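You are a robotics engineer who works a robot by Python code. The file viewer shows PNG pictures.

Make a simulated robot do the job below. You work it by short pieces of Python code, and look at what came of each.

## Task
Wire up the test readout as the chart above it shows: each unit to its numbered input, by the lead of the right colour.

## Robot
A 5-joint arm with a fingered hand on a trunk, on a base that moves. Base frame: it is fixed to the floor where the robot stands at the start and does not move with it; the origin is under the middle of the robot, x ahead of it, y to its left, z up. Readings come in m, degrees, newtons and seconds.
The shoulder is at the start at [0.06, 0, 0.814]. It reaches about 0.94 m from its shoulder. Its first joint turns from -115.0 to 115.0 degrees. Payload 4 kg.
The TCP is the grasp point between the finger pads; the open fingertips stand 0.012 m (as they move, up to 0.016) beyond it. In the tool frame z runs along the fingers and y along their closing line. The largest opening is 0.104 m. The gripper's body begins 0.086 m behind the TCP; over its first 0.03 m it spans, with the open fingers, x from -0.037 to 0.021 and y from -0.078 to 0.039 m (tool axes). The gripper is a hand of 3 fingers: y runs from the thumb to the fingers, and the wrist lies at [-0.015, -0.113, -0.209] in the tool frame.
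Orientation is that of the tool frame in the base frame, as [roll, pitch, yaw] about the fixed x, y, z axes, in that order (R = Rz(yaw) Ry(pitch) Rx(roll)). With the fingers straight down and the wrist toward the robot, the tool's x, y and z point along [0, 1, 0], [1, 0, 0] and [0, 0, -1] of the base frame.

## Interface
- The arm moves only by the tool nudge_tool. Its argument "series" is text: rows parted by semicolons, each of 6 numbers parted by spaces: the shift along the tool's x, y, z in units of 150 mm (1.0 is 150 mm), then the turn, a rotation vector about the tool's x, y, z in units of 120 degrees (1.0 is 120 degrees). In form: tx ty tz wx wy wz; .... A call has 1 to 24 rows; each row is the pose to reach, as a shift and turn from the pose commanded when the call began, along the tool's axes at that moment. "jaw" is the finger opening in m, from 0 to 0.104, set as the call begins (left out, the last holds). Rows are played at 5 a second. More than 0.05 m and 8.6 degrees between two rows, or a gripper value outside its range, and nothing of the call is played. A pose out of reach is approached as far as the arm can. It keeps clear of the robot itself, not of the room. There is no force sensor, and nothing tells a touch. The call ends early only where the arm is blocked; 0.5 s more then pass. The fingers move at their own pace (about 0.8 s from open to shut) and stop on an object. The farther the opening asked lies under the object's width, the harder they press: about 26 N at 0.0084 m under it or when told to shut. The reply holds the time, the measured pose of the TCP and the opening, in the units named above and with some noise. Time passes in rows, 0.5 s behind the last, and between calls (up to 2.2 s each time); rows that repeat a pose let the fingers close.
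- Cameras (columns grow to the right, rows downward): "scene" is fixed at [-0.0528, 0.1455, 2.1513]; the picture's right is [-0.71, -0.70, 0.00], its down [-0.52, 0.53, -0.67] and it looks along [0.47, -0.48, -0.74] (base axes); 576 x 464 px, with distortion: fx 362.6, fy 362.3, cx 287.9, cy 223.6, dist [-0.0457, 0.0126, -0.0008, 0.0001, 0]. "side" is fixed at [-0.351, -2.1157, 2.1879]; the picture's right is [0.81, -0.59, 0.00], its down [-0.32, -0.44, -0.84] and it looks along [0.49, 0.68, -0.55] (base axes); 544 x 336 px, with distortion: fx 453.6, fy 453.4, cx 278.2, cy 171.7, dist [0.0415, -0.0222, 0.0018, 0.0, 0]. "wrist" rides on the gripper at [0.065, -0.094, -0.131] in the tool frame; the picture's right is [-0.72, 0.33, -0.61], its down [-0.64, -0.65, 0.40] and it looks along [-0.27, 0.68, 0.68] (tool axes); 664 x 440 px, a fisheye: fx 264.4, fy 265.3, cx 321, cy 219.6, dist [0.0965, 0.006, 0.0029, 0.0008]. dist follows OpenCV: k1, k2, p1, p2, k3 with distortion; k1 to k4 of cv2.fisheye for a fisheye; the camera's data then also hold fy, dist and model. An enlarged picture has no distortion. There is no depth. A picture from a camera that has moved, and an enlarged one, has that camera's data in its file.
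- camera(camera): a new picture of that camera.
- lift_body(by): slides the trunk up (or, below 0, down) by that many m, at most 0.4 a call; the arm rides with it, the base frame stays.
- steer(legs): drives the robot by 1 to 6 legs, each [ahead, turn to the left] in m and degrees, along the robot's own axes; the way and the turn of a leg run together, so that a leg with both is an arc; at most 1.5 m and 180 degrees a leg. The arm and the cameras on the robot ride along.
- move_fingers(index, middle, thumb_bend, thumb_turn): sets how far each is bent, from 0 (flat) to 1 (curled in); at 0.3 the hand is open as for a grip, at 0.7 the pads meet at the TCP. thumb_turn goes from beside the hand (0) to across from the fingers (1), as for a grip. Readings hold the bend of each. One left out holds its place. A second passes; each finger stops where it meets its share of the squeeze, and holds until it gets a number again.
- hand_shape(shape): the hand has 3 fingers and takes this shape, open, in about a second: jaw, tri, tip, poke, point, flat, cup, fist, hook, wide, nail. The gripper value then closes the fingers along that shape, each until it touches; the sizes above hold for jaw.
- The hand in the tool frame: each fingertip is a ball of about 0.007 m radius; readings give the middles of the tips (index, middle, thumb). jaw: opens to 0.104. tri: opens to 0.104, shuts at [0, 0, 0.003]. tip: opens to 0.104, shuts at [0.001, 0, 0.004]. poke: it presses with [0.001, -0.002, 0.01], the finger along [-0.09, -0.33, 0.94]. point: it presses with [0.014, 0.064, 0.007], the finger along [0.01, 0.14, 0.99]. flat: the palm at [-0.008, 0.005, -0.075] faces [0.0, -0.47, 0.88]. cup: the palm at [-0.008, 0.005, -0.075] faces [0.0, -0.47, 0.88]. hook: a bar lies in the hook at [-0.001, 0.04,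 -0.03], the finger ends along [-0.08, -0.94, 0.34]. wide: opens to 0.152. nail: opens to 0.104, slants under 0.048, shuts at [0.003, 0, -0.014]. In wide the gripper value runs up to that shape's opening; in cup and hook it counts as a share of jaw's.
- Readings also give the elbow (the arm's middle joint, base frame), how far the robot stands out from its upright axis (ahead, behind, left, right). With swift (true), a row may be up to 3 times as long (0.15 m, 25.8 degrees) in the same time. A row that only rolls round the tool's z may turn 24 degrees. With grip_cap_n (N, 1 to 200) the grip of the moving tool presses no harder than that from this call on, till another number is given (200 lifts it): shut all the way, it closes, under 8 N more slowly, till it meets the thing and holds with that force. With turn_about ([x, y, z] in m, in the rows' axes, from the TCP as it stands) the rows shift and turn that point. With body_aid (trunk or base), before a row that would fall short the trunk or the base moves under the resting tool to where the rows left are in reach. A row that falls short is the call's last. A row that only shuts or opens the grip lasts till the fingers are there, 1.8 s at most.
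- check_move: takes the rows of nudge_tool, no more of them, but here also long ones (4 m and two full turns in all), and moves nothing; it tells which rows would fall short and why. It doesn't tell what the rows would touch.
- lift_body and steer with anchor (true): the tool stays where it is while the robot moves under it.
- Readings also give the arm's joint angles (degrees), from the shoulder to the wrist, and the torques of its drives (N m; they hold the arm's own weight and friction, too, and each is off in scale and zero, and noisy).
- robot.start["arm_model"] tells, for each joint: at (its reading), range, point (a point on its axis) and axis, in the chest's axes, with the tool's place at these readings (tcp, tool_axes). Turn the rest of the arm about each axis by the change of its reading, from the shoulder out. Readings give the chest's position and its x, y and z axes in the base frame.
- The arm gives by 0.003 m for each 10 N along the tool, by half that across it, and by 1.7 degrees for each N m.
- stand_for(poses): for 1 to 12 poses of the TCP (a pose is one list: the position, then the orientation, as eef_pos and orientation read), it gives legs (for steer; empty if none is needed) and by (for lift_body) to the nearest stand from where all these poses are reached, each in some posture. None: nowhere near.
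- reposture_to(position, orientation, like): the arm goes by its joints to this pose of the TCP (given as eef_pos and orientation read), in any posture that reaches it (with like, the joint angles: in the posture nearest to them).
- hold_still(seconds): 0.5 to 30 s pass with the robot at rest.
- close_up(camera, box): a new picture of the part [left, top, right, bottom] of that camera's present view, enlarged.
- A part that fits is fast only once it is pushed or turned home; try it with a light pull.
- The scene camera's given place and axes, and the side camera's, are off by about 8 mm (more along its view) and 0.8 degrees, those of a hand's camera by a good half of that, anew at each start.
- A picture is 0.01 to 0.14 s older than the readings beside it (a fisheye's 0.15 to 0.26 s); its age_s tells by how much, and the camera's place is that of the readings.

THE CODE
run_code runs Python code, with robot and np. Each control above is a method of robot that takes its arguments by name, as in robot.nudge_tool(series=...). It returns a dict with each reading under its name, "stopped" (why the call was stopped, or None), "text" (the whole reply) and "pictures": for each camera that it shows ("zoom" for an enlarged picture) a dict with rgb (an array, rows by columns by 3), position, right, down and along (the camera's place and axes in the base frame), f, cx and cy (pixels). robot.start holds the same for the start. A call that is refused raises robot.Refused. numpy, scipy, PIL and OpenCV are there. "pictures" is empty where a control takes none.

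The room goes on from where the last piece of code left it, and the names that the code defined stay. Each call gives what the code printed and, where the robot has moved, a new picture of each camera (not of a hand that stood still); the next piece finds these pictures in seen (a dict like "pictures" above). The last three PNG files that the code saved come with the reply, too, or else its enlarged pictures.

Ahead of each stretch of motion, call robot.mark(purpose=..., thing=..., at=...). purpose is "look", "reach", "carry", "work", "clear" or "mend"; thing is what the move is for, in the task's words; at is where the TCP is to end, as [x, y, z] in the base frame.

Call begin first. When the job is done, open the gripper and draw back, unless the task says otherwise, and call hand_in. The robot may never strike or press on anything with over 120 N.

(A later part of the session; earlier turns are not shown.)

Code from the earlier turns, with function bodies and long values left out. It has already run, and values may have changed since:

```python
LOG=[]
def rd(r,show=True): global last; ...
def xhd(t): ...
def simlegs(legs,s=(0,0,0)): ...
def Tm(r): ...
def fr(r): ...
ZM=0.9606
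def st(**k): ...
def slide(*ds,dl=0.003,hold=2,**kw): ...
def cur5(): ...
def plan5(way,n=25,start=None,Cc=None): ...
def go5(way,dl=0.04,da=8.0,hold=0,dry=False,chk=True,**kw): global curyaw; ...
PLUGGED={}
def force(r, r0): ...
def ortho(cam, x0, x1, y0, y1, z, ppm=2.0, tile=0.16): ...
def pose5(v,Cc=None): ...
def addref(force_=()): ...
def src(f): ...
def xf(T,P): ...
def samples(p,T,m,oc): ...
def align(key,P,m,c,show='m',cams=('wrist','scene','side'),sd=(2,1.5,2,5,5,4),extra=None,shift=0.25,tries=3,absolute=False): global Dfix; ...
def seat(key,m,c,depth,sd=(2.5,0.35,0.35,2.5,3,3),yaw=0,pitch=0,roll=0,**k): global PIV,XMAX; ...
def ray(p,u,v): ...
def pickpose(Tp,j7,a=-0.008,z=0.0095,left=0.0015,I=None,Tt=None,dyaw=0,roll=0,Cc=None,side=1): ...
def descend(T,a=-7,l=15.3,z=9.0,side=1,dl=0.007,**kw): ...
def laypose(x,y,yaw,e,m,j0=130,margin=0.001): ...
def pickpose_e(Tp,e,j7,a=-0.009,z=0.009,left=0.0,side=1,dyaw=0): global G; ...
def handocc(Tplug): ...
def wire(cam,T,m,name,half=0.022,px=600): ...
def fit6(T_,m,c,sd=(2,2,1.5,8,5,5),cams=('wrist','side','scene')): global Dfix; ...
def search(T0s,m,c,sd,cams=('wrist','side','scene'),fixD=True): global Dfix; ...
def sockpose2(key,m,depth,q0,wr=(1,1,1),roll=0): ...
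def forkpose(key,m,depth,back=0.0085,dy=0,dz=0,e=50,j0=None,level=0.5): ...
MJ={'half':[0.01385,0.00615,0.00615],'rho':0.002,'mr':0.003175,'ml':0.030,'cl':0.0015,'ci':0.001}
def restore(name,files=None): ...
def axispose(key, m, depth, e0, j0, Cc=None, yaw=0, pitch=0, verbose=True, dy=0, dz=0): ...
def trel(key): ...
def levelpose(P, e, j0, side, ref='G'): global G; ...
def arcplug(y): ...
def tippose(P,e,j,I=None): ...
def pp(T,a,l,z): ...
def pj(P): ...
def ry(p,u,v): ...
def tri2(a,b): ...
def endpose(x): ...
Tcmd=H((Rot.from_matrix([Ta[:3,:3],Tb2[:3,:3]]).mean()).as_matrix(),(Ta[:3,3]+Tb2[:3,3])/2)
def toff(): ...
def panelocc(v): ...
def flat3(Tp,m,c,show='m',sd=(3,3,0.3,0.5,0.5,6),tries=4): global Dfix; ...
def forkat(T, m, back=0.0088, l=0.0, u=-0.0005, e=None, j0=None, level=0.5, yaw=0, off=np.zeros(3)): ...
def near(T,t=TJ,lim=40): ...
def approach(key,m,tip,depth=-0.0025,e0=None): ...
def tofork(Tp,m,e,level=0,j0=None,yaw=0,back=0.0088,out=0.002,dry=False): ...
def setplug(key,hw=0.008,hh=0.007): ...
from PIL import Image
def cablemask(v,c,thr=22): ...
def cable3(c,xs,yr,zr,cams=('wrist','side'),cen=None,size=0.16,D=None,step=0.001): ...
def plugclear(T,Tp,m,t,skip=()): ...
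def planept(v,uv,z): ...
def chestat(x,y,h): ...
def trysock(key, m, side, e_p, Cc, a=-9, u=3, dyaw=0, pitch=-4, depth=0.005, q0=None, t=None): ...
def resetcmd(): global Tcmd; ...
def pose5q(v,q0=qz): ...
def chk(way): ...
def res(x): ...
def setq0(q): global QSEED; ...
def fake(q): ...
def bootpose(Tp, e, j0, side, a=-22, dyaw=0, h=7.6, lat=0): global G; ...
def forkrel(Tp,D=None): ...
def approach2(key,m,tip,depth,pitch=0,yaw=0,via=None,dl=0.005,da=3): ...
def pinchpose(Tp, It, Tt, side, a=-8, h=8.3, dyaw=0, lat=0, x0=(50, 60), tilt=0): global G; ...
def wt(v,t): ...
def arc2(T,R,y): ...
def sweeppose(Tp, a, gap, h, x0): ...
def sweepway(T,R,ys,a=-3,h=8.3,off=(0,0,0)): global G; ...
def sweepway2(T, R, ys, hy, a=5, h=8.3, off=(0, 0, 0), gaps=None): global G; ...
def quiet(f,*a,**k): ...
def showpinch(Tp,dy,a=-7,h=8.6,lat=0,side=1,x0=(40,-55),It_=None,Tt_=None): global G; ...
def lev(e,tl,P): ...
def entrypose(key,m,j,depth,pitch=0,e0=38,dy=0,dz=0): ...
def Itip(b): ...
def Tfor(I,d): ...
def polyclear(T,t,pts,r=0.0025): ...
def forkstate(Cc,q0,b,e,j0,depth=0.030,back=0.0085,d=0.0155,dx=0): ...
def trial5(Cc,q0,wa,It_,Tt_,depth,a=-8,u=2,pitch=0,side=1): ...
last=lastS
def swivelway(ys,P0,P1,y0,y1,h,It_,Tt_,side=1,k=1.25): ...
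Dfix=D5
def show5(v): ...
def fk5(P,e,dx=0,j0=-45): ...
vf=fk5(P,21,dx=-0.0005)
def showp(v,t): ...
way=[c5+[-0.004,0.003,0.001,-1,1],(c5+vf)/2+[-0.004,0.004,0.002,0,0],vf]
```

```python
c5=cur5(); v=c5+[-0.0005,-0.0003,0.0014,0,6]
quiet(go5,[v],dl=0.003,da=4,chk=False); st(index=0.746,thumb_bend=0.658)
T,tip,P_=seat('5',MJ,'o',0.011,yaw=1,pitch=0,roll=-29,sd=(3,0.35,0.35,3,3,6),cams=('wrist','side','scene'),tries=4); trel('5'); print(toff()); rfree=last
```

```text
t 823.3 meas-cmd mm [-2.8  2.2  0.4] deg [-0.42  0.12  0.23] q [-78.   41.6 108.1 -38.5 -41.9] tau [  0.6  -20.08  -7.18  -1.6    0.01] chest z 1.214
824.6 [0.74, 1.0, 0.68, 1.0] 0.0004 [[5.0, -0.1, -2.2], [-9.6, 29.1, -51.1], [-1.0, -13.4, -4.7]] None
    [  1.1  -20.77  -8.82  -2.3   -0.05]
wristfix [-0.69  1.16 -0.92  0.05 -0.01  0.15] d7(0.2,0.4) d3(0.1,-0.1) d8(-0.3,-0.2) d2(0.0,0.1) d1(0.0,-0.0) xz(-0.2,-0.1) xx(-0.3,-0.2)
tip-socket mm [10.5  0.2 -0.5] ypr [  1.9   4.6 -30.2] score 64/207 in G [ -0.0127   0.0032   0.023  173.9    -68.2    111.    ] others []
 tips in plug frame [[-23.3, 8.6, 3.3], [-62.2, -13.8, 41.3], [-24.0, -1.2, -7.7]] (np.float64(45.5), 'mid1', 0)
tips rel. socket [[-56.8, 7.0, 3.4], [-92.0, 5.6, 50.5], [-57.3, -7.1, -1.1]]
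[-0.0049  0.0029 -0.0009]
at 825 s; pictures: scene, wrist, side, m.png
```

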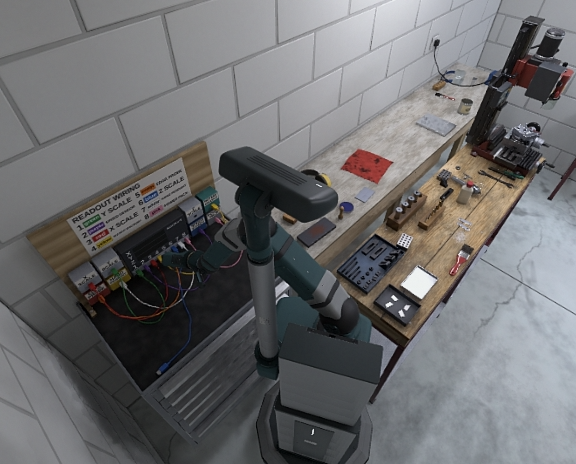

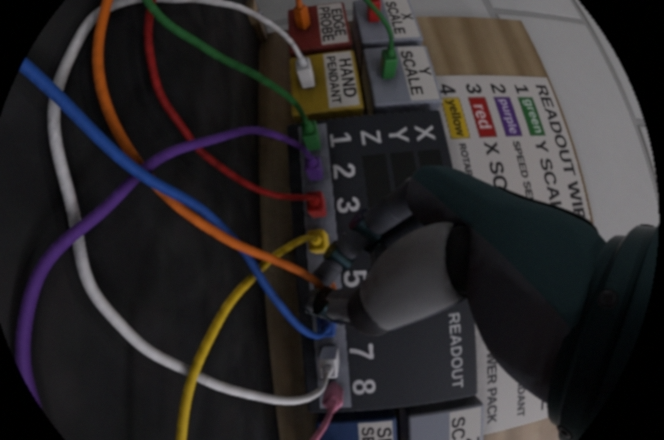

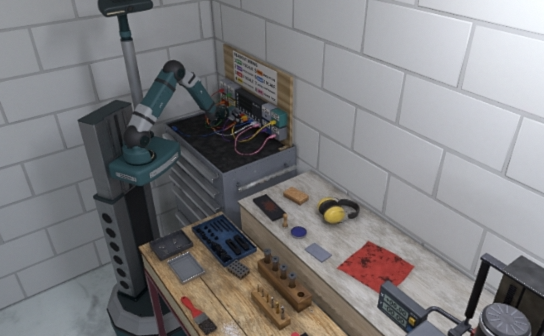

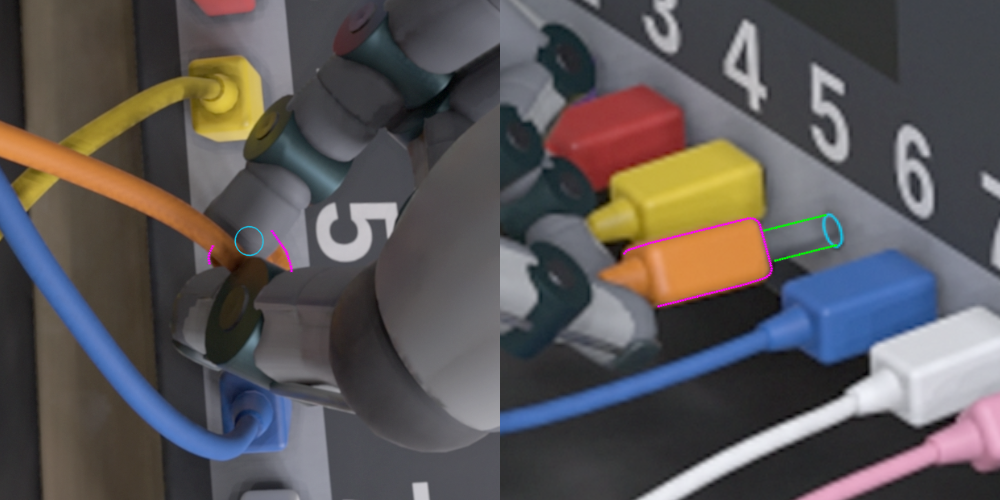

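```python
rfree=LOG[-3] if 'joint torques' in LOG[-3] else rfree
slide([0.001,0.0008,-0.0035],[0.007,0.0004,-0.0003],dl=0.002,hold=1); fr(last); print('F',force(last,rfree))
T,tip,P_=seat('5',MJ,'o',0.017,yaw=1,pitch=1,roll=-29,sd=(4,0.35,0.35,3,3,6),cams=('wrist','side','scene'),tries=4); trel('5')
```

```text
t 826.3 meas-cmd mm [-4.2  1.5 -0.6] deg [-0.42  0.12  0.33] q [-77.9  42.8 106.5 -38.  -41.9] tau [  1.63 -21.88  -9.58  -2.45  -0.08] chest z 1.2142
826.3 [0.74, 1.0, 0.68, 1.0] 0.0003 [[5.0, -0.1, -2.2], [-9.6, 29.1, -51.1], [-0.9, -13.6, -5.1]] None
F [-4.7  0.9 -2.5]
wristfix [-2.26  1.52  0.06  0.05 -0.03  0.16] d7(0.2,0.3) d3(0.1,-0.1) d8(-0.2,-0.1) d2(0.0,0.0) d1(0.0,-0.0) xz(-0.2,-0.1) xx(-0.3,-0.1)
tip-socket mm [17.6  0.3  0. ] ypr [  1.2   1.2 -29.6] score 59/189 in G [ -0.0142   0.0038   0.0228 170.4    -65.2    115.    ] others [(58, [18.3, -0.2, 0.2], [-1.1, 0.3, -29.4])]
 tips in plug frame [[-24.0, 8.9, 3.3], [-60.2, -14.4, 43.2], [-25.1, -1.2, -7.8]] (np.float64(37.6), 'mid1', 0)
tips rel. socket [[-50.4, 8.2, -0.1], [-85.6, 6.9, 46.9], [-51.3, -6.0, -4.7]]
at 826 s; pictures: scene, wrist, side, m.png
```

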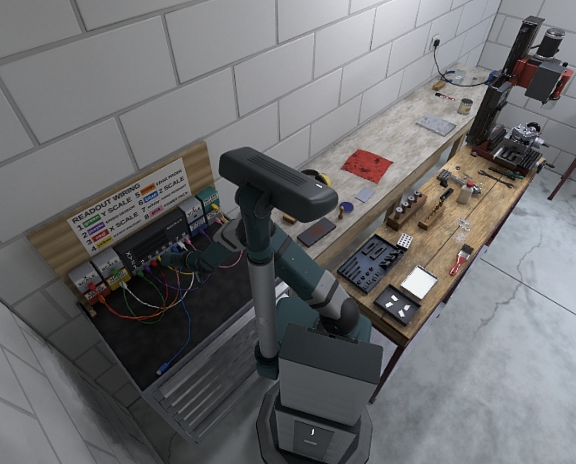

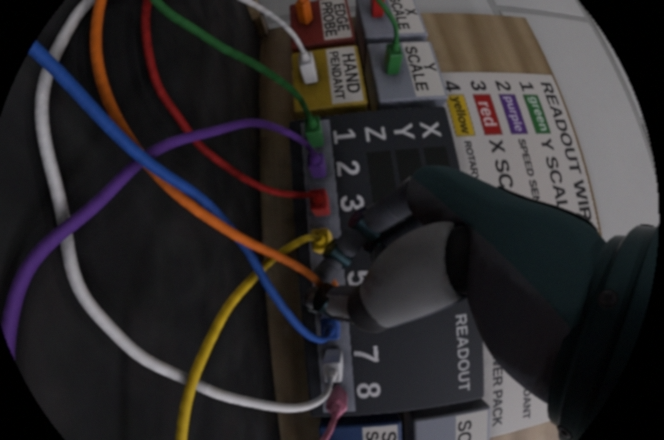

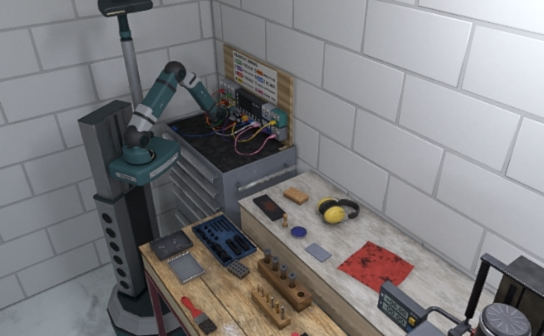

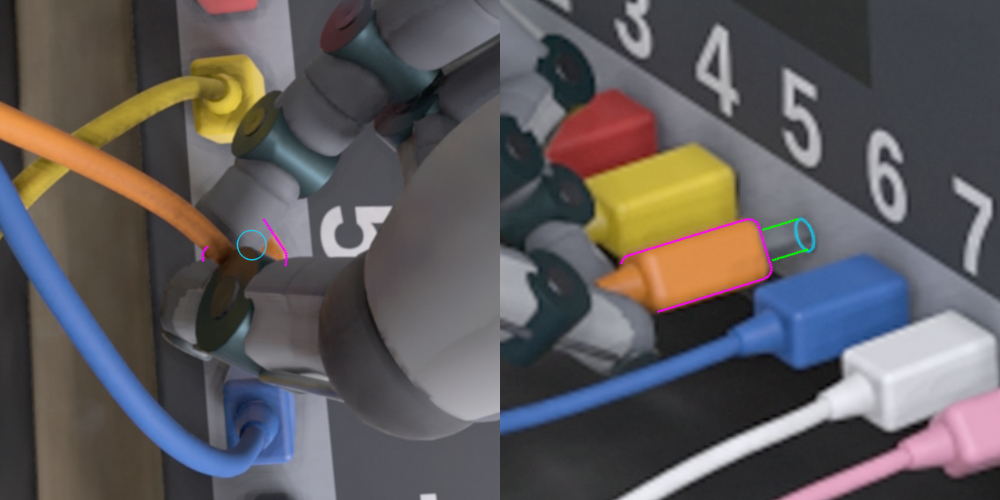

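```python
slide([0.009,0,0.0012],dl=0.002,hold=1); fr(last); print('F',force(last,rfree))
T,tip,P_=seat('5',MJ,'o',0.022,yaw=0.5,pitch=1,roll=-29,sd=(4,0.35,0.35,2,2,6),cams=('wrist','side','scene'),tries=4); trel('5')
```

```text
t 827.9 meas-cmd mm [-8.6  2.2 -1.9] deg [-0.09  0.34  0.03] q [-77.8  43.4 105.1 -37.2 -41.6] tau [  6.21 -23.99 -12.88  -3.4   -0.41] chest z 1.2144
827.9 [0.75, 1.0, 0.64, 1.0] 0.0004 [[5.9, -2.5, -5.5], [-9.6, 29.1, -51.1], [0.1, -15.7, -8.7]] None
F [-13.5   5.5  -3. ]
wristfix [-1.94 -0.3   0.46  0.12 -0.07  0.1 ] d7(0.2,0.4) d3(0.1,-0.1) d8(-0.3,-0.1) d2(0.0,0.0) d1(0.1,0.0) xz(-0.2,-0.3) xx(-0.2,-0.2)
tip-socket mm [19.   0.5 -0. ] ypr [  3.1   0.7 -29.8] score 66/192 in G [ -0.0123   0.0031   0.0199 165.     -65.9    119.2   ] others []
 tips in plug frame [[-23.8, 8.0, 2.7], [-55.9, -13.7, 45.3], [-25.9, -1.8, -8.1]] (np.float64(32.7), 'mid1', 0)
tips rel. socket [[-49.0, 5.2, -0.8], [-80.6, 5.8, 47.4], [-50.3, -8.8, -5.3]]
at 828 s; pictures: scene, wrist, side, m.png
```

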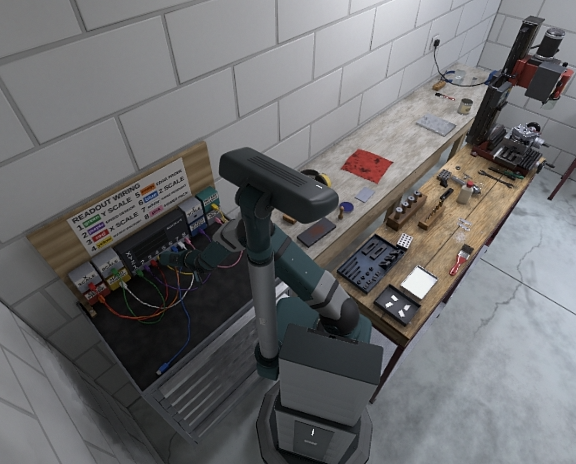

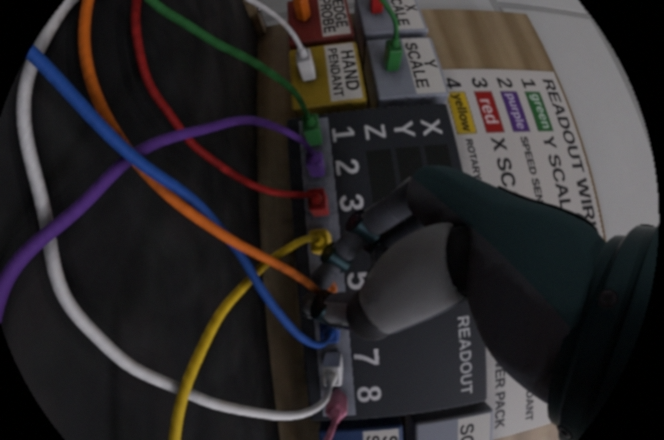

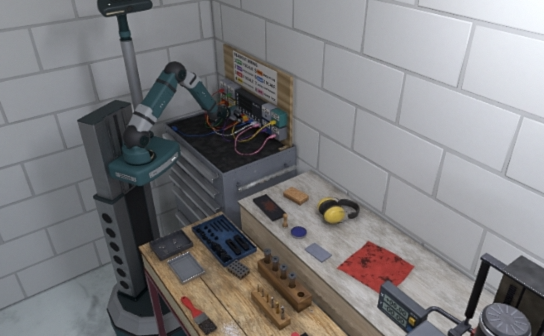

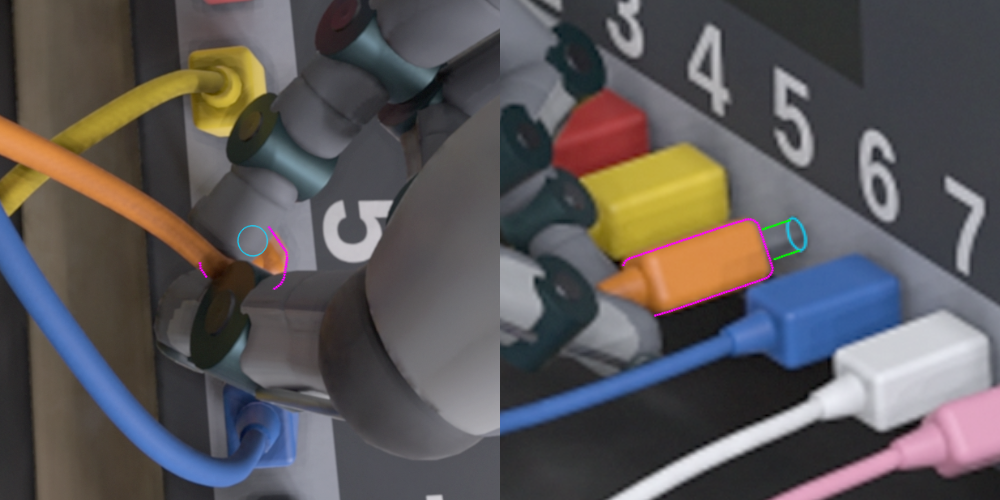

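```python
slide([0.001,0.0035,0],[0.003,0.0008,0],dl=0.002,hold=1); fr(last); print('F',force(last,rfree))
T,tip,P_=seat('5',MJ,'o',0.022,yaw=0.5,pitch=1,roll=-29,sd=(4,0.35,0.35,2,2,6),cams=('wrist','side','scene'),tries=4); trel('5')
```

```text
t 829.0 meas-cmd mm [-8.8  1.4 -0.6] deg [-0.09  0.34  0.23] q [-78.   43.9 104.1 -36.6 -41.5] tau [  3.04 -25.11 -14.98  -4.15  -0.27] chest z 1.2122
829.0 [0.75, 1.0, 0.63, 1.0] 0.0022 [[5.2, -0.9, -5.2], [-9.6, 29.1, -51.1], [-1.1, -16.2, -8.9]] None
F [-16.8  -0.2  -3.7]
wristfix [-1.67  0.43 -0.62  0.1  -0.02  0.13] d7(0.2,0.5) d3(0.1,-0.1) d8(-0.3,-0.1) d2(-0.0,0.0) d1(0.1,-0.0) xz(-0.2,-0.1) xx(-0.3,-0.1)
tip-socket mm [21.9  0.3  0.1] ypr [  1.5   0.7 -28.9] score 61/178 in G [ -0.0138   0.0006   0.018  168.5    -64.8    117.1   ] others []
 tips in plug frame [[-22.0, 10.1, 5.6], [-54.8, -11.8, 46.5], [-24.0, -1.2, -6.9]] (np.float64(29.0), 'mid1', 0)
tips rel. socket [[-44.2, 10.2, 0.9], [-76.5, 9.9, 47.6], [-45.9, -5.8, -4.6]]
at 829 s; pictures: scene, wrist, side, m.png
```

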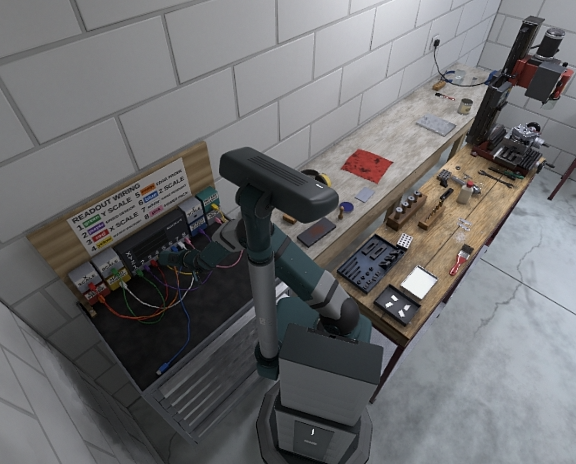

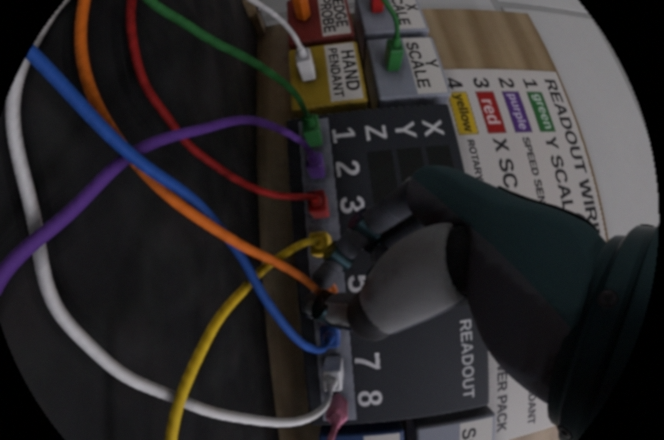

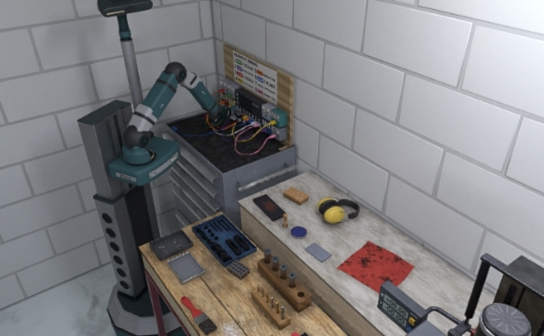

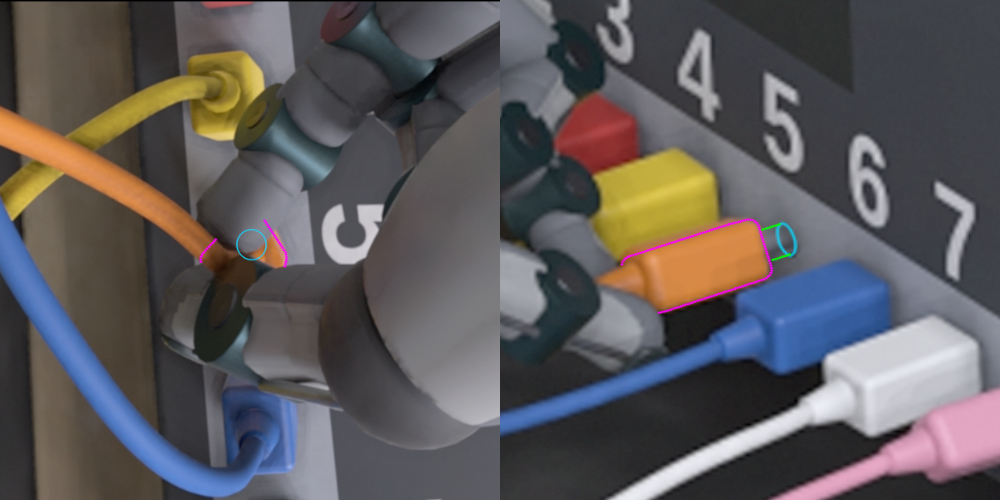

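```python
slide([0.0055,0.0003,0],dl=0.002,hold=1); fr(last); print('F',force(last,rfree))
T,tip,P_=seat('5',MJ,'o',0.026,yaw=0.5,pitch=1,roll=-29,sd=(4,0.35,0.35,2,2,6),cams=('wrist','side','scene'),tries=4); trel('5')
print(near(Dfix@Tm(last),xhd(last['fingertips']),12))
```

```text
t 829.9 meas-cmd mm [-7.7  0.4 -2.1] deg [-0.13  0.22 -0.11] q [-77.9  44.5 102.8 -36.  -41.6] tau [  2.1  -25.01 -14.5   -3.89  -0.2 ] chest z 1.2122
829.9 [0.75, 1.0, 0.63, 1.0] 0.0022 [[5.2, -0.9, -5.2], [-9.6, 29.1, -51.1], [-1.1, -16.2, -8.9]] None
F [-15.4  -1.3  -3.3]
wristfix [-1.87  1.25 -0.75  0.08 -0.04  0.19] d7(0.2,0.3) d3(0.1,-0.0) d8(-0.2,-0.1) d2(-0.0,-0.0) d1(0.1,0.0) xz(-0.2,-0.1) xx(-0.2,-0.2)
tip-socket mm [27.5  0.7  0. ] ypr [  2.2   0.6 -28.5] score 59/159 in G [ -0.0145   0.0014   0.0167 166.7    -65.3    119.1   ] others []
 tips in plug frame [[-21.0, 11.3, 4.5], [-53.8, -9.8, 45.8], [-23.3, -0.1, -7.9]] (np.float64(22.4), 'mid1', 0)
tips rel. socket [[-37.8, 10.3, -0.8], [-70.2, 10.2, 45.9], [-39.5, -5.7, -6.2]]
{'plug4': (-1.0, 'idx2'), 'boot4': (0.2, 'idx2')}
at 830 s; pictures: scene, wrist, side, m.png
```

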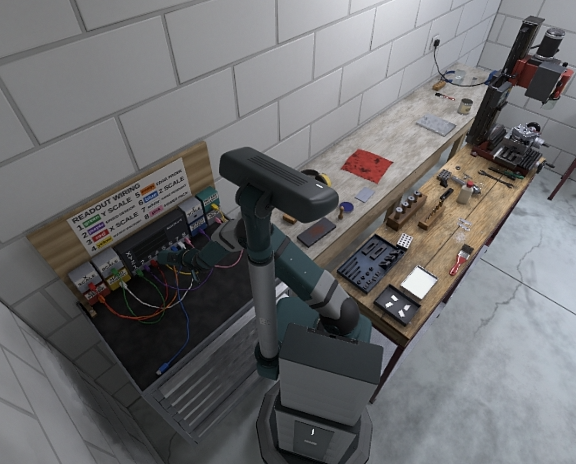

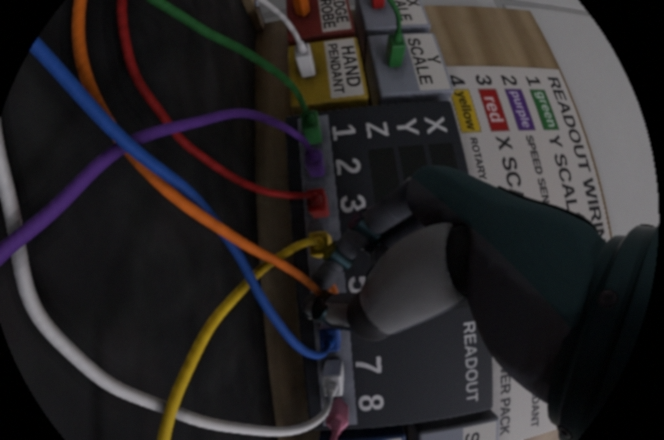

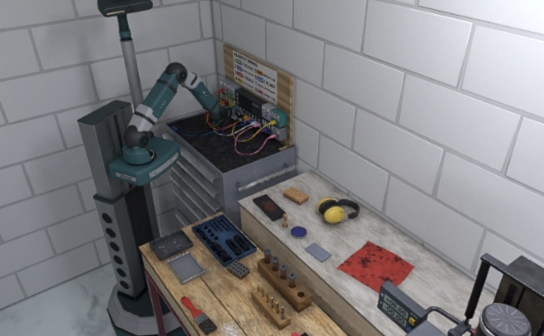

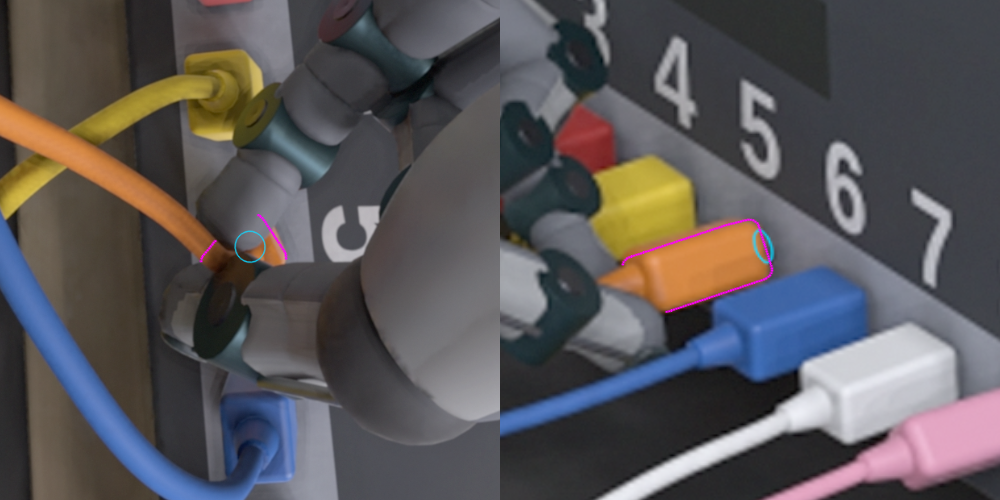

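```python
slide([0.004,-0.0005,0.0005],dl=0.002,hold=1); fr(last); print('F',force(last,rfree))
T,tip,P_=seat('5',MJ,'o',0.0295,yaw=0.5,pitch=1,roll=-29,sd=(3,0.35,0.35,1.5,2,6),cams=('wrist','side','scene'),tries=4); trel('5')
print(near(Dfix@Tm(last),xhd(last['fingertips']),12))
```

```text
t 830.8 meas-cmd mm [-10.6   0.9  -1.8] deg [-0.17  0.28 -0.07] q [-77.8  44.8 102.1 -35.4 -41.6] tau [  4.32 -25.38 -15.24  -4.17  -0.32] chest z 1.2122
830.8 [0.75, 1.0, 0.63, 1.0] 0.0022 [[5.2, -0.9, -5.2], [-9.6, 29.1, -51.1], [-1.1, -16.2, -8.9]] None
F [-18.    1.3  -3.4]
wristfix [-1.78  0.17 -1.02 -0.01 -0.03  0.14] d7(0.2,0.4) d3(0.1,-0.1) d8(-0.2,-0.1) d2(-0.0,0.0) d1(0.1,-0.0) xz(-0.2,-0.2) xx(-0.3,-0.2)
tip-socket mm [30.2 -0.2  0.5] ypr [ -0.6  -0.6 -28.8] score 64/176 in G [ -0.0131   0.0025   0.0191 170.3    -62.7    115.7   ] others [(63, [30.0, 0.2, 0.2], [0.5, 0.1, -28.7])]
 tips in plug frame [[-23.1, 7.7, 4.2], [-54.9, -15.3, 45.3], [-24.7, -3.8, -8.2]] (np.float64(21.2), 'mid1', 0)
tips rel. socket [[-36.6, 9.3, -0.2], [-68.9, 9.3, 46.4], [-38.3, -6.8, -5.7]]
{'plug4': (-1.7, 'idx2'), 'boot4': (1.3, 'idx2'), 'plug6': (11.1, 'thumbtip')}
at 831 s; pictures: scene, wrist, side, m.png
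```

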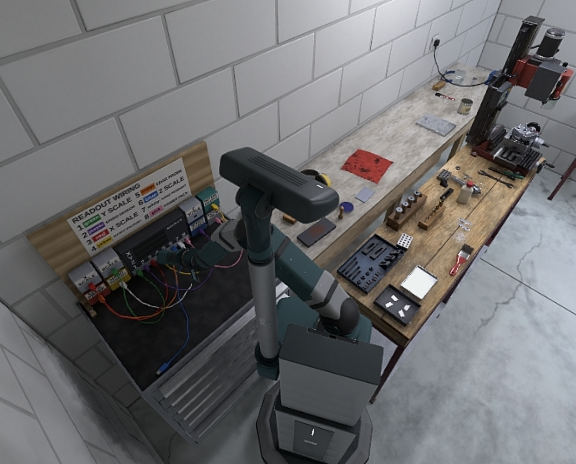

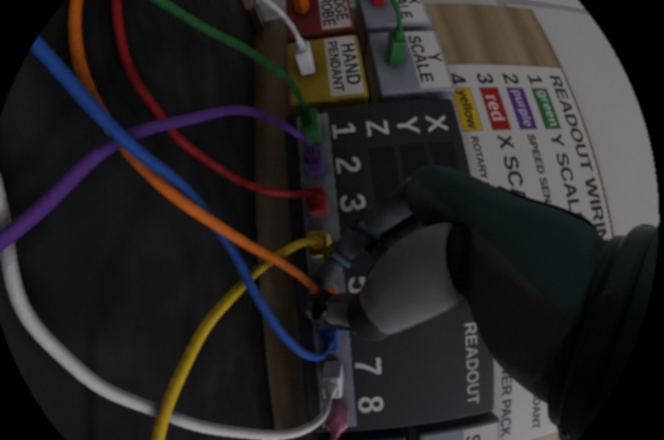

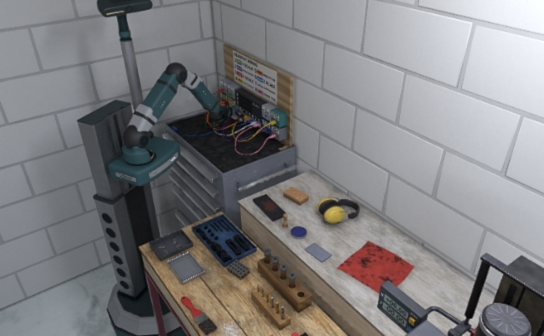

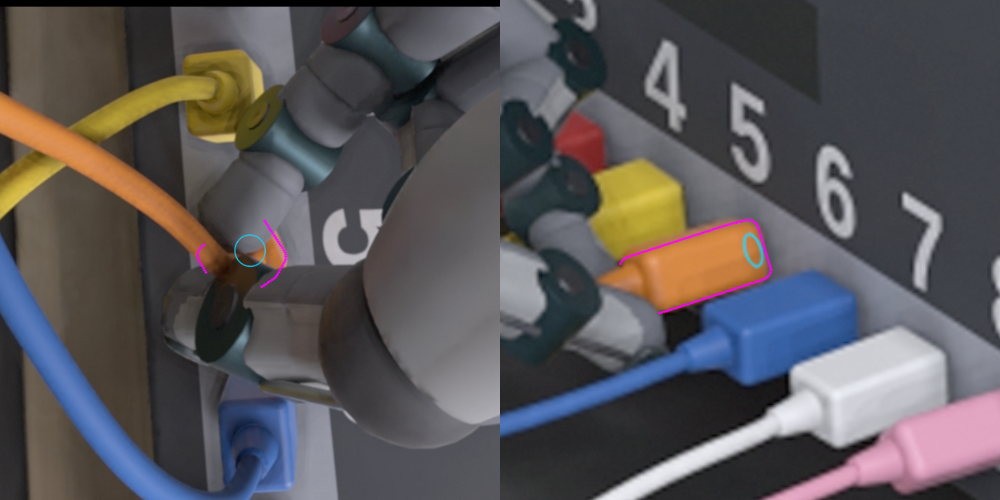

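```python
slide([-0.010,-0.0015,0],[-0.006,0,0],dl=0.004,hold=0); fr(last); print('F',force(last,rfree))
robot.mark(purpose="clear",thing="orange lead in input 5",at=list(np.round(Tcmd[:3,3],4)))
st(index=0.73,thumb_bend=0.585)
T,tip,P_=seat('5',MJ,'o',0.030,yaw=0.5,pitch=0,roll=-29,sd=(3,0.35,0.35,1.5,2,6),cams=('wrist','side','scene'),tries=4); trel('5')
PLUGGED['5']='o'; setplug('5')
o=ortho('side',0.52,0.90,-0.47,0.2,ZM+0.006,ppm=1.6); o2=ortho('scene',0.52,0.90,-0.47,0.2,ZM+0.006,ppm=1.6); Image.fromarray(np.vstack([o,o2])).save('o.png')
print(last['robot x, y, heading'],last['stands out'])
```

```text
t 832.1 meas-cmd mm [0.8 1.1 0.1] deg [-0.08 -0.22  0.1 ] q [-77.9  43.8 104.3 -37.4 -41.7] tau [ -2.26 -18.98  -5.21  -1.02   0.19] chest z 1.2135
832.1 [0.74, 1.0, 0.64, 1.0] 0.0013 [[5.3, -1.4, -1.1], [-9.6, 29.1, -51.1], [-2.1, -14.2, -7.3]] None
F [ 5.7 -2.1 -0.9]
833.0 [0.73, 1.0, 0.57, 1.0] 0.0098 [[6.8, 0.2, -1.1], [-9.6, 29.1, -51.1], [-0.5, -22.0, -11.9]] None
    [ -0.29 -18.58  -5.92  -0.97   0.11]
wristfix [-1.97  0.01 -1.73  0.02 -0.02  0.14] d7(0.2,0.4) d3(0.1,-0.0) d8(-0.3,-0.1) d2(-0.0,-0.0) d1(0.1,-0.0) xz(-0.2,-0.2) xx(-0.3,-0.1)
tip-socket mm [30.2  0.2  0.2] ypr [  0.5   0.2 -26.7] score 85/215 in G [ -0.014    0.002    0.0262 170.3    -64.2    117.7   ] others []
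 tips in plug frame [[-26.7, 9.9, 5.1], [-62.5, -14.2, 46.8], [-34.9, -7.7, -11.7]] (np.float64(27.9), 'idx2', 0)
tips rel. socket [[-40.5, 10.7, 0.6], [-76.1, 7.6, 48.8], [-48.5, -12.6, -6.4]]
[0.1641, -0.2592, -61.6] [0.286, 0.286, 0.685, 0.326]
at 833 s; pictures: scene, wrist, side, m.png, o.png
```

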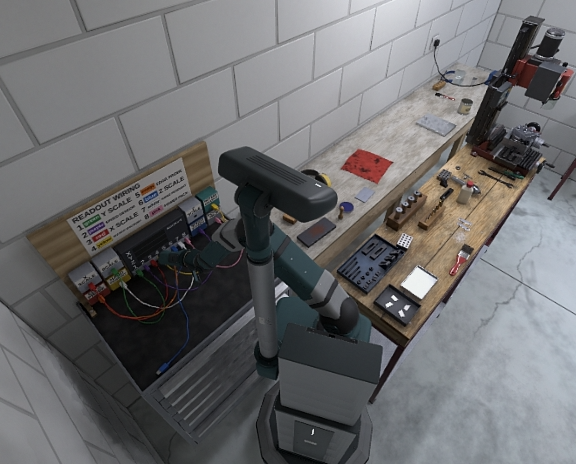

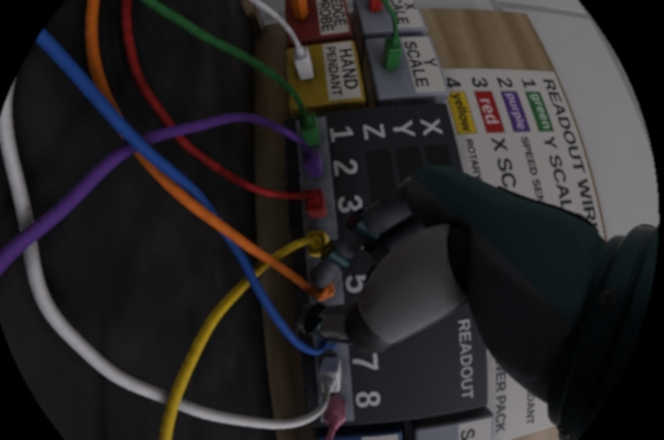

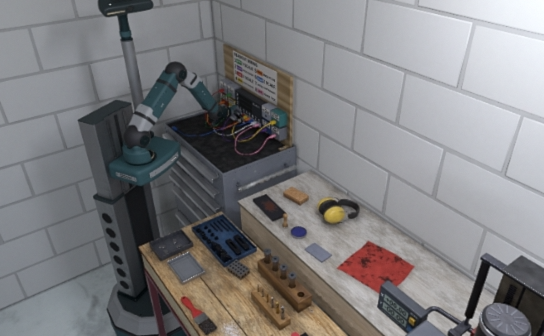

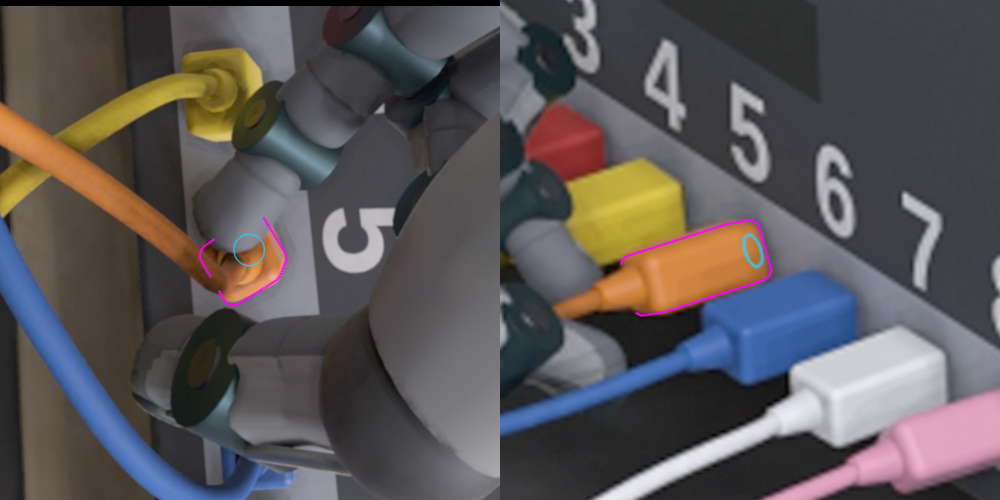

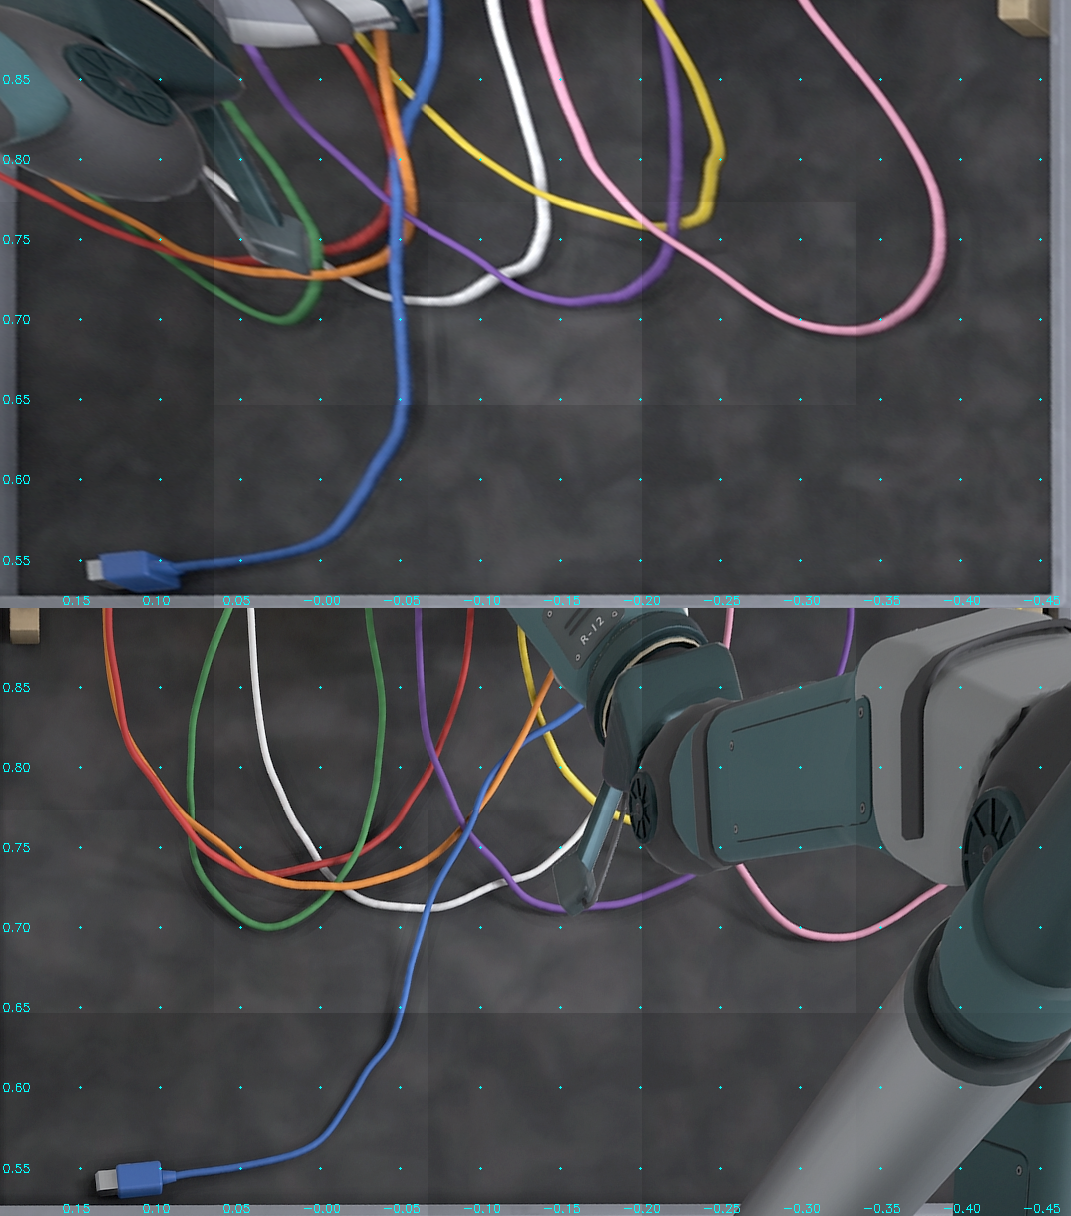

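```python
c5=cur5(); sh=np.array([0.196,-0.317]); print(c5)
def pol(r,a,z,e,j): return np.r_[sh+r*np.array([np.cos(np.radians(a)),np.sin(np.radians(a))]),z,e,j]
way=[c5+[-0.010,0.0005,0.024,1,0],np.array([0.77,-0.165,1.115,38,-32]),pol(0.44,-8,1.13,60,-12),pol(0.35,-50,1.12,70,5)]
chk(way); Td=np.array(plan5(way)[0]); print(near(Td,xhd(last['fingertips']),12))
print(np.round(simlegs([[-0.305,0],[0,82],[0.15,-25]],tuple(last['robot x, y, heading'])),3) if simlegs([[0,0]],(0,0,0)) is not None else '')
```

```text
[  0.8522  -0.1441   1.0302  21.0003 -41.631 ]
[ -8.  -3. 134.  29.   5.] True every row is in reach
fingertips at the last pose, as now bent (base frame): [[0.428, -0.589, 1.12], [0.419, -0.607, 1.175], [0.41, -0.572, 1.123]]
{'plug4': (1.4, 'idx2'), 'boot4': (4.3, 'idx2'), 'plug6': (11.4, 'thumbtip'), 'boot6': (7.3, 'thumbtip'), 'plug5': (1.9, 'idxtip'), 'boot5': (-1.0, 'idxtip')}
[[  0.161  -0.254 -61.6  ]
 [  0.158  -0.248 -61.6  ]
 [  0.155  -0.243 -61.6  ]
 [  0.152  -0.238 -61.6  ]
 [  0.15   -0.232 -61.6  ]
 [  0.147  -0.227 -61.6  ]
 [  0.144  -0.222 -61.6  ]
 [  0.141  -0.216 -61.6  ]
 [  0.138  -0.211 -61.6  ]
 [  0.135  -0.206 -61.6  ]
 [  0.132  -0.2   -61.6  ]
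 [  0.129  -0.195 -61.6  ]
 [  0.126  -0.189 -61.6  ]
 [  0.123  -0.184 -61.6  ]
 [  0.121  -0.179 -61.6  ]
 [  0.118  -0.173 -61.6  ]
 [  0.115  -0.168 -61.6  ]
 [  0.112  -0.163 -61.6  ]
 [  0.109  -0.157 -61.6  ]
 [  0.106  -0.152 -61.6  ]
 [  0.103  -0.147 -61.6  ]
 [  0.1    -0.141 -61.6  ]
 [  0.097  -0.136 -61.6  ]
 [  0.094  -0.13  -61.6  ]
 [  0.092  -0.125 -61.6  ]
 [  0.089  -0.12  -61.6  ]
 [  0.086  -0.114 -61.6  ]
 [  0.083  -0.109 -61.6  ]
 [  0.08   -0.104 -61.6  ]
 [  0.077  -0.098 -61.6  ]
 [  0.074  -0.093 -61.6  ]
 [  0.071  -0.087 -61.6  ]
 [  0.068  -0.082 -61.6  ]
 [  0.065  -0.077 -61.6  ]
 [  0.063  -0.071 -61.6  ]
 [  0.06   -0.066 -61.6  ]
 [  0.057  -0.061 -61.6  ]
 [  0.054  -0.055 -61.6  ]
 [  0.051  -0.05  -61.6  ]
 [  0.048  -0.045 -61.6  ]
 [  0.045  -0.039 -61.6  ]
 [  0.042  -0.034 -61.6  ]
 [  0.039  -0.028 -61.6  ]
 [  0.036  -0.023 -61.6  ]
 [  0.034  -0.018 -61.6  ]
 [  0.031  -0.012 -61.6  ]
 [  0.028  -0.007 -61.6  ]
 [  0.025  -0.002 -61.6  ]
 [  0.022   0.004 -61.6  ]
 [  0.019   0.009 -61.6  ]
 [  0.019   0.009 -59.96 ]
 [  0.019   0.009 -58.32 ]
 [  0.019   0.009 -56.68 ]
 [  0.019   0.009 -55.04 ]
 [  0.019   0.009 -53.4  ]
 [  0.019   0.009 -51.76 ]
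 [  0.019   0.009 -50.12 ]
 [  0.019   0.009 -48.48 ]
 [  0.019   0.009 -46.84 ]
 [  0.019   0.009 -45.2  ]
 [  0.019   0.009 -43.56 ]
 [  0.019   0.009 -41.92 ]
 [  0.019   0.009 -40.28 ]
 [  0.019   0.009 -38.64 ]
 [  0.019   0.009 -37.   ]
 [  0.019   0.009 -35.36 ]
 [  0.019   0.009 -33.72 ]
 [  0.019   0.009 -32.08 ]
 [  0.019   0.009 -30.44 ]
 [  0.019   0.009 -28.8  ]
 [  0.019   0.009 -27.16 ]
 [  0.019   0.009 -25.52 ]
 [  0.019   0.009 -23.88 ]
 [  0.019   0.009 -22.24 ]
 [  0.019   0.009 -20.6  ]
 [  0.019   0.009 -18.96 ]
 [  0.019   0.009 -17.32 ]
 [  0.019   0.009 -15.68 ]
 [  0.019   0.009 -14.04 ]
 [  0.019   0.009 -12.4  ]
 [  0.019   0.009 -10.76 ]
 [  0.019   0.009  -9.12 ]
 [  0.019   0.009  -7.48 ]
 [  0.019   0.009  -5.84 ]
 [  0.019   0.009  -4.2  ]
 [  0.019   0.009  -2.56 ]
 [  0.019   0.009  -0.92 ]
 [  0.019   0.009   0.72 ]
 [  0.019   0.009   2.36 ]
 [  0.019   0.009   4.   ]
 [  0.019   0.009   5.64 ]
 [  0.019   0.009   7.28 ]
 [  0.019   0.009   8.92 ]
 [  0.019   0.009  10.56 ]
 [  0.019   0.009  12.2  ]
 [  0.019   0.009  13.84 ]
 [  0.019   0.009  15.48 ]
 [  0.019   0.009  17.12 ]
 [  0.019   0.009  18.76 ]
 [  0.019   0.009  20.4  ]
 [  0.022   0.01   19.9  ]
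 [  0.025   0.011  19.4  ]
 [  0.028   0.012  18.9  ]
 [  0.03    0.013  18.4  ]
 [  0.033   0.014  17.9  ]
 [  0.036   0.015  17.4  ]
 [  0.039   0.016  16.9  ]
 [  0.042   0.017  16.4  ]
 [  0.045   0.018  15.9  ]
 [  0.048   0.018  15.4  ]
 [  0.05    0.019  14.9  ]
 [  0.053   0.02   14.4  ]
 [  0.056   0.021  13.9  ]
 [  0.059   0.021  13.4  ]
 [  0.062   0.022  12.9  ]
 [  0.065   0.023  12.4  ]
 [  0.068   0.023  11.9  ]
 [  0.071   0.024  11.4  ]
 [  0.074   0.024  10.9  ]
 [  0.077   0.025  10.4  ]
 [  0.08    0.026   9.9  ]
 [  0.083   0.026   9.4  ]
 [  0.086   0.027   8.9  ]
 [  0.089   0.027   8.4  ]
 [  0.092   0.027   7.9  ]
 [  0.095   0.028   7.4  ]
 [  0.098   0.028   6.9  ]
 [  0.101   0.029   6.4  ]
 [  0.104   0.029   5.9  ]
 [  0.107   0.029   5.4  ]
 [  0.11    0.029   4.9  ]
 [  0.112   0.03    4.4  ]
 [  0.115   0.03    3.9  ]
 [  0.118   0.03    3.4  ]
 [  0.121   0.03    2.9  ]
 [  0.124   0.03    2.4  ]
 [  0.127   0.03    1.9  ]
 [  0.13    0.031   1.4  ]
 [  0.133   0.031   0.9  ]
 [  0.136   0.031   0.4  ]
 [  0.139   0.031  -0.1  ]
 [  0.142   0.031  -0.6  ]
 [  0.145   0.031  -1.1  ]
 [  0.148   0.031  -1.6  ]
 [  0.151   0.03   -2.1  ]
 [  0.154   0.03   -2.6  ]
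 [  0.157   0.03   -3.1  ]
 [  0.16    0.03   -3.6  ]
 [  0.163   0.03   -4.1  ]
 [  0.166   0.03   -4.6  ]]
at 833 s; pictures: scene, wrist, side
```

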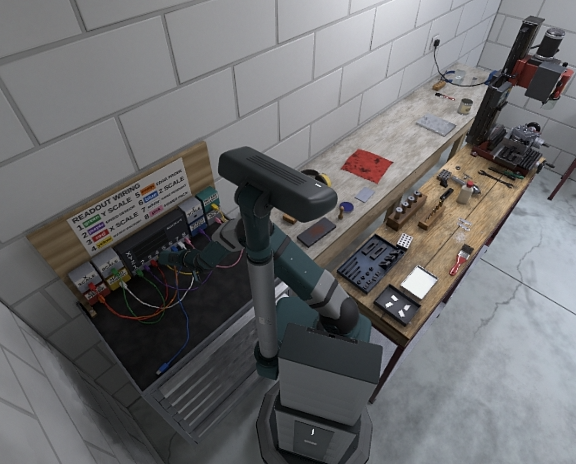

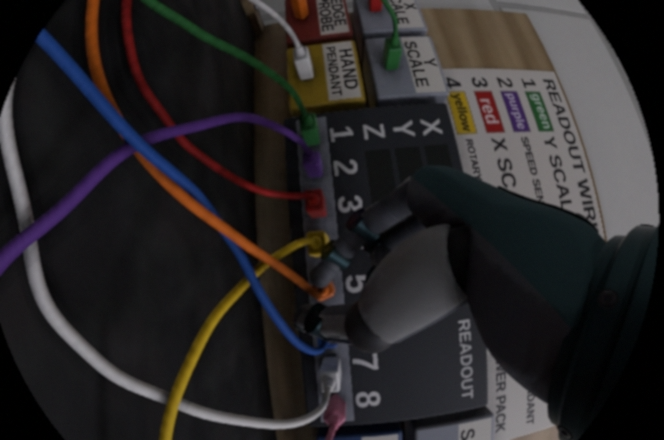

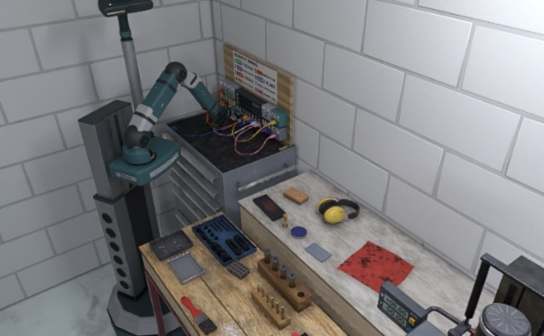

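```python
way[0]=c5+[-0.010,0.001,0.024,1,0]
robot.mark(purpose="clear",thing="orange lead in input 5",at=list(np.round(pose5(way[-1])[:3,3],4)))
quiet(go5,way,dl=0.04,da=8.3,chk=False)
robot.mark(purpose="reach",thing="blue lead, left plug",at=[0.545,0.11,0.99])
r=rd(robot.steer(legs=[[-0.305,0],[0,82]]),False); print(r['stopped'],r['robot x, y, heading'],r['stands out']); resetcmd()
```

```text
t 837.4 meas-cmd mm [-0.1  1.3  0.9] deg [-0.09 -0.17 -0.01] q [ -8.6  -3.2 134.2  28.9   5.2] tau [-0.15 -6.51 -6.89 -0.4   0.04] chest z 1.2144
None [0.0234, 0.0119, 21.0] [0.481, 0.286, 0.326, 0.326]
at 843 s; pictures: scene, wrist, side
```

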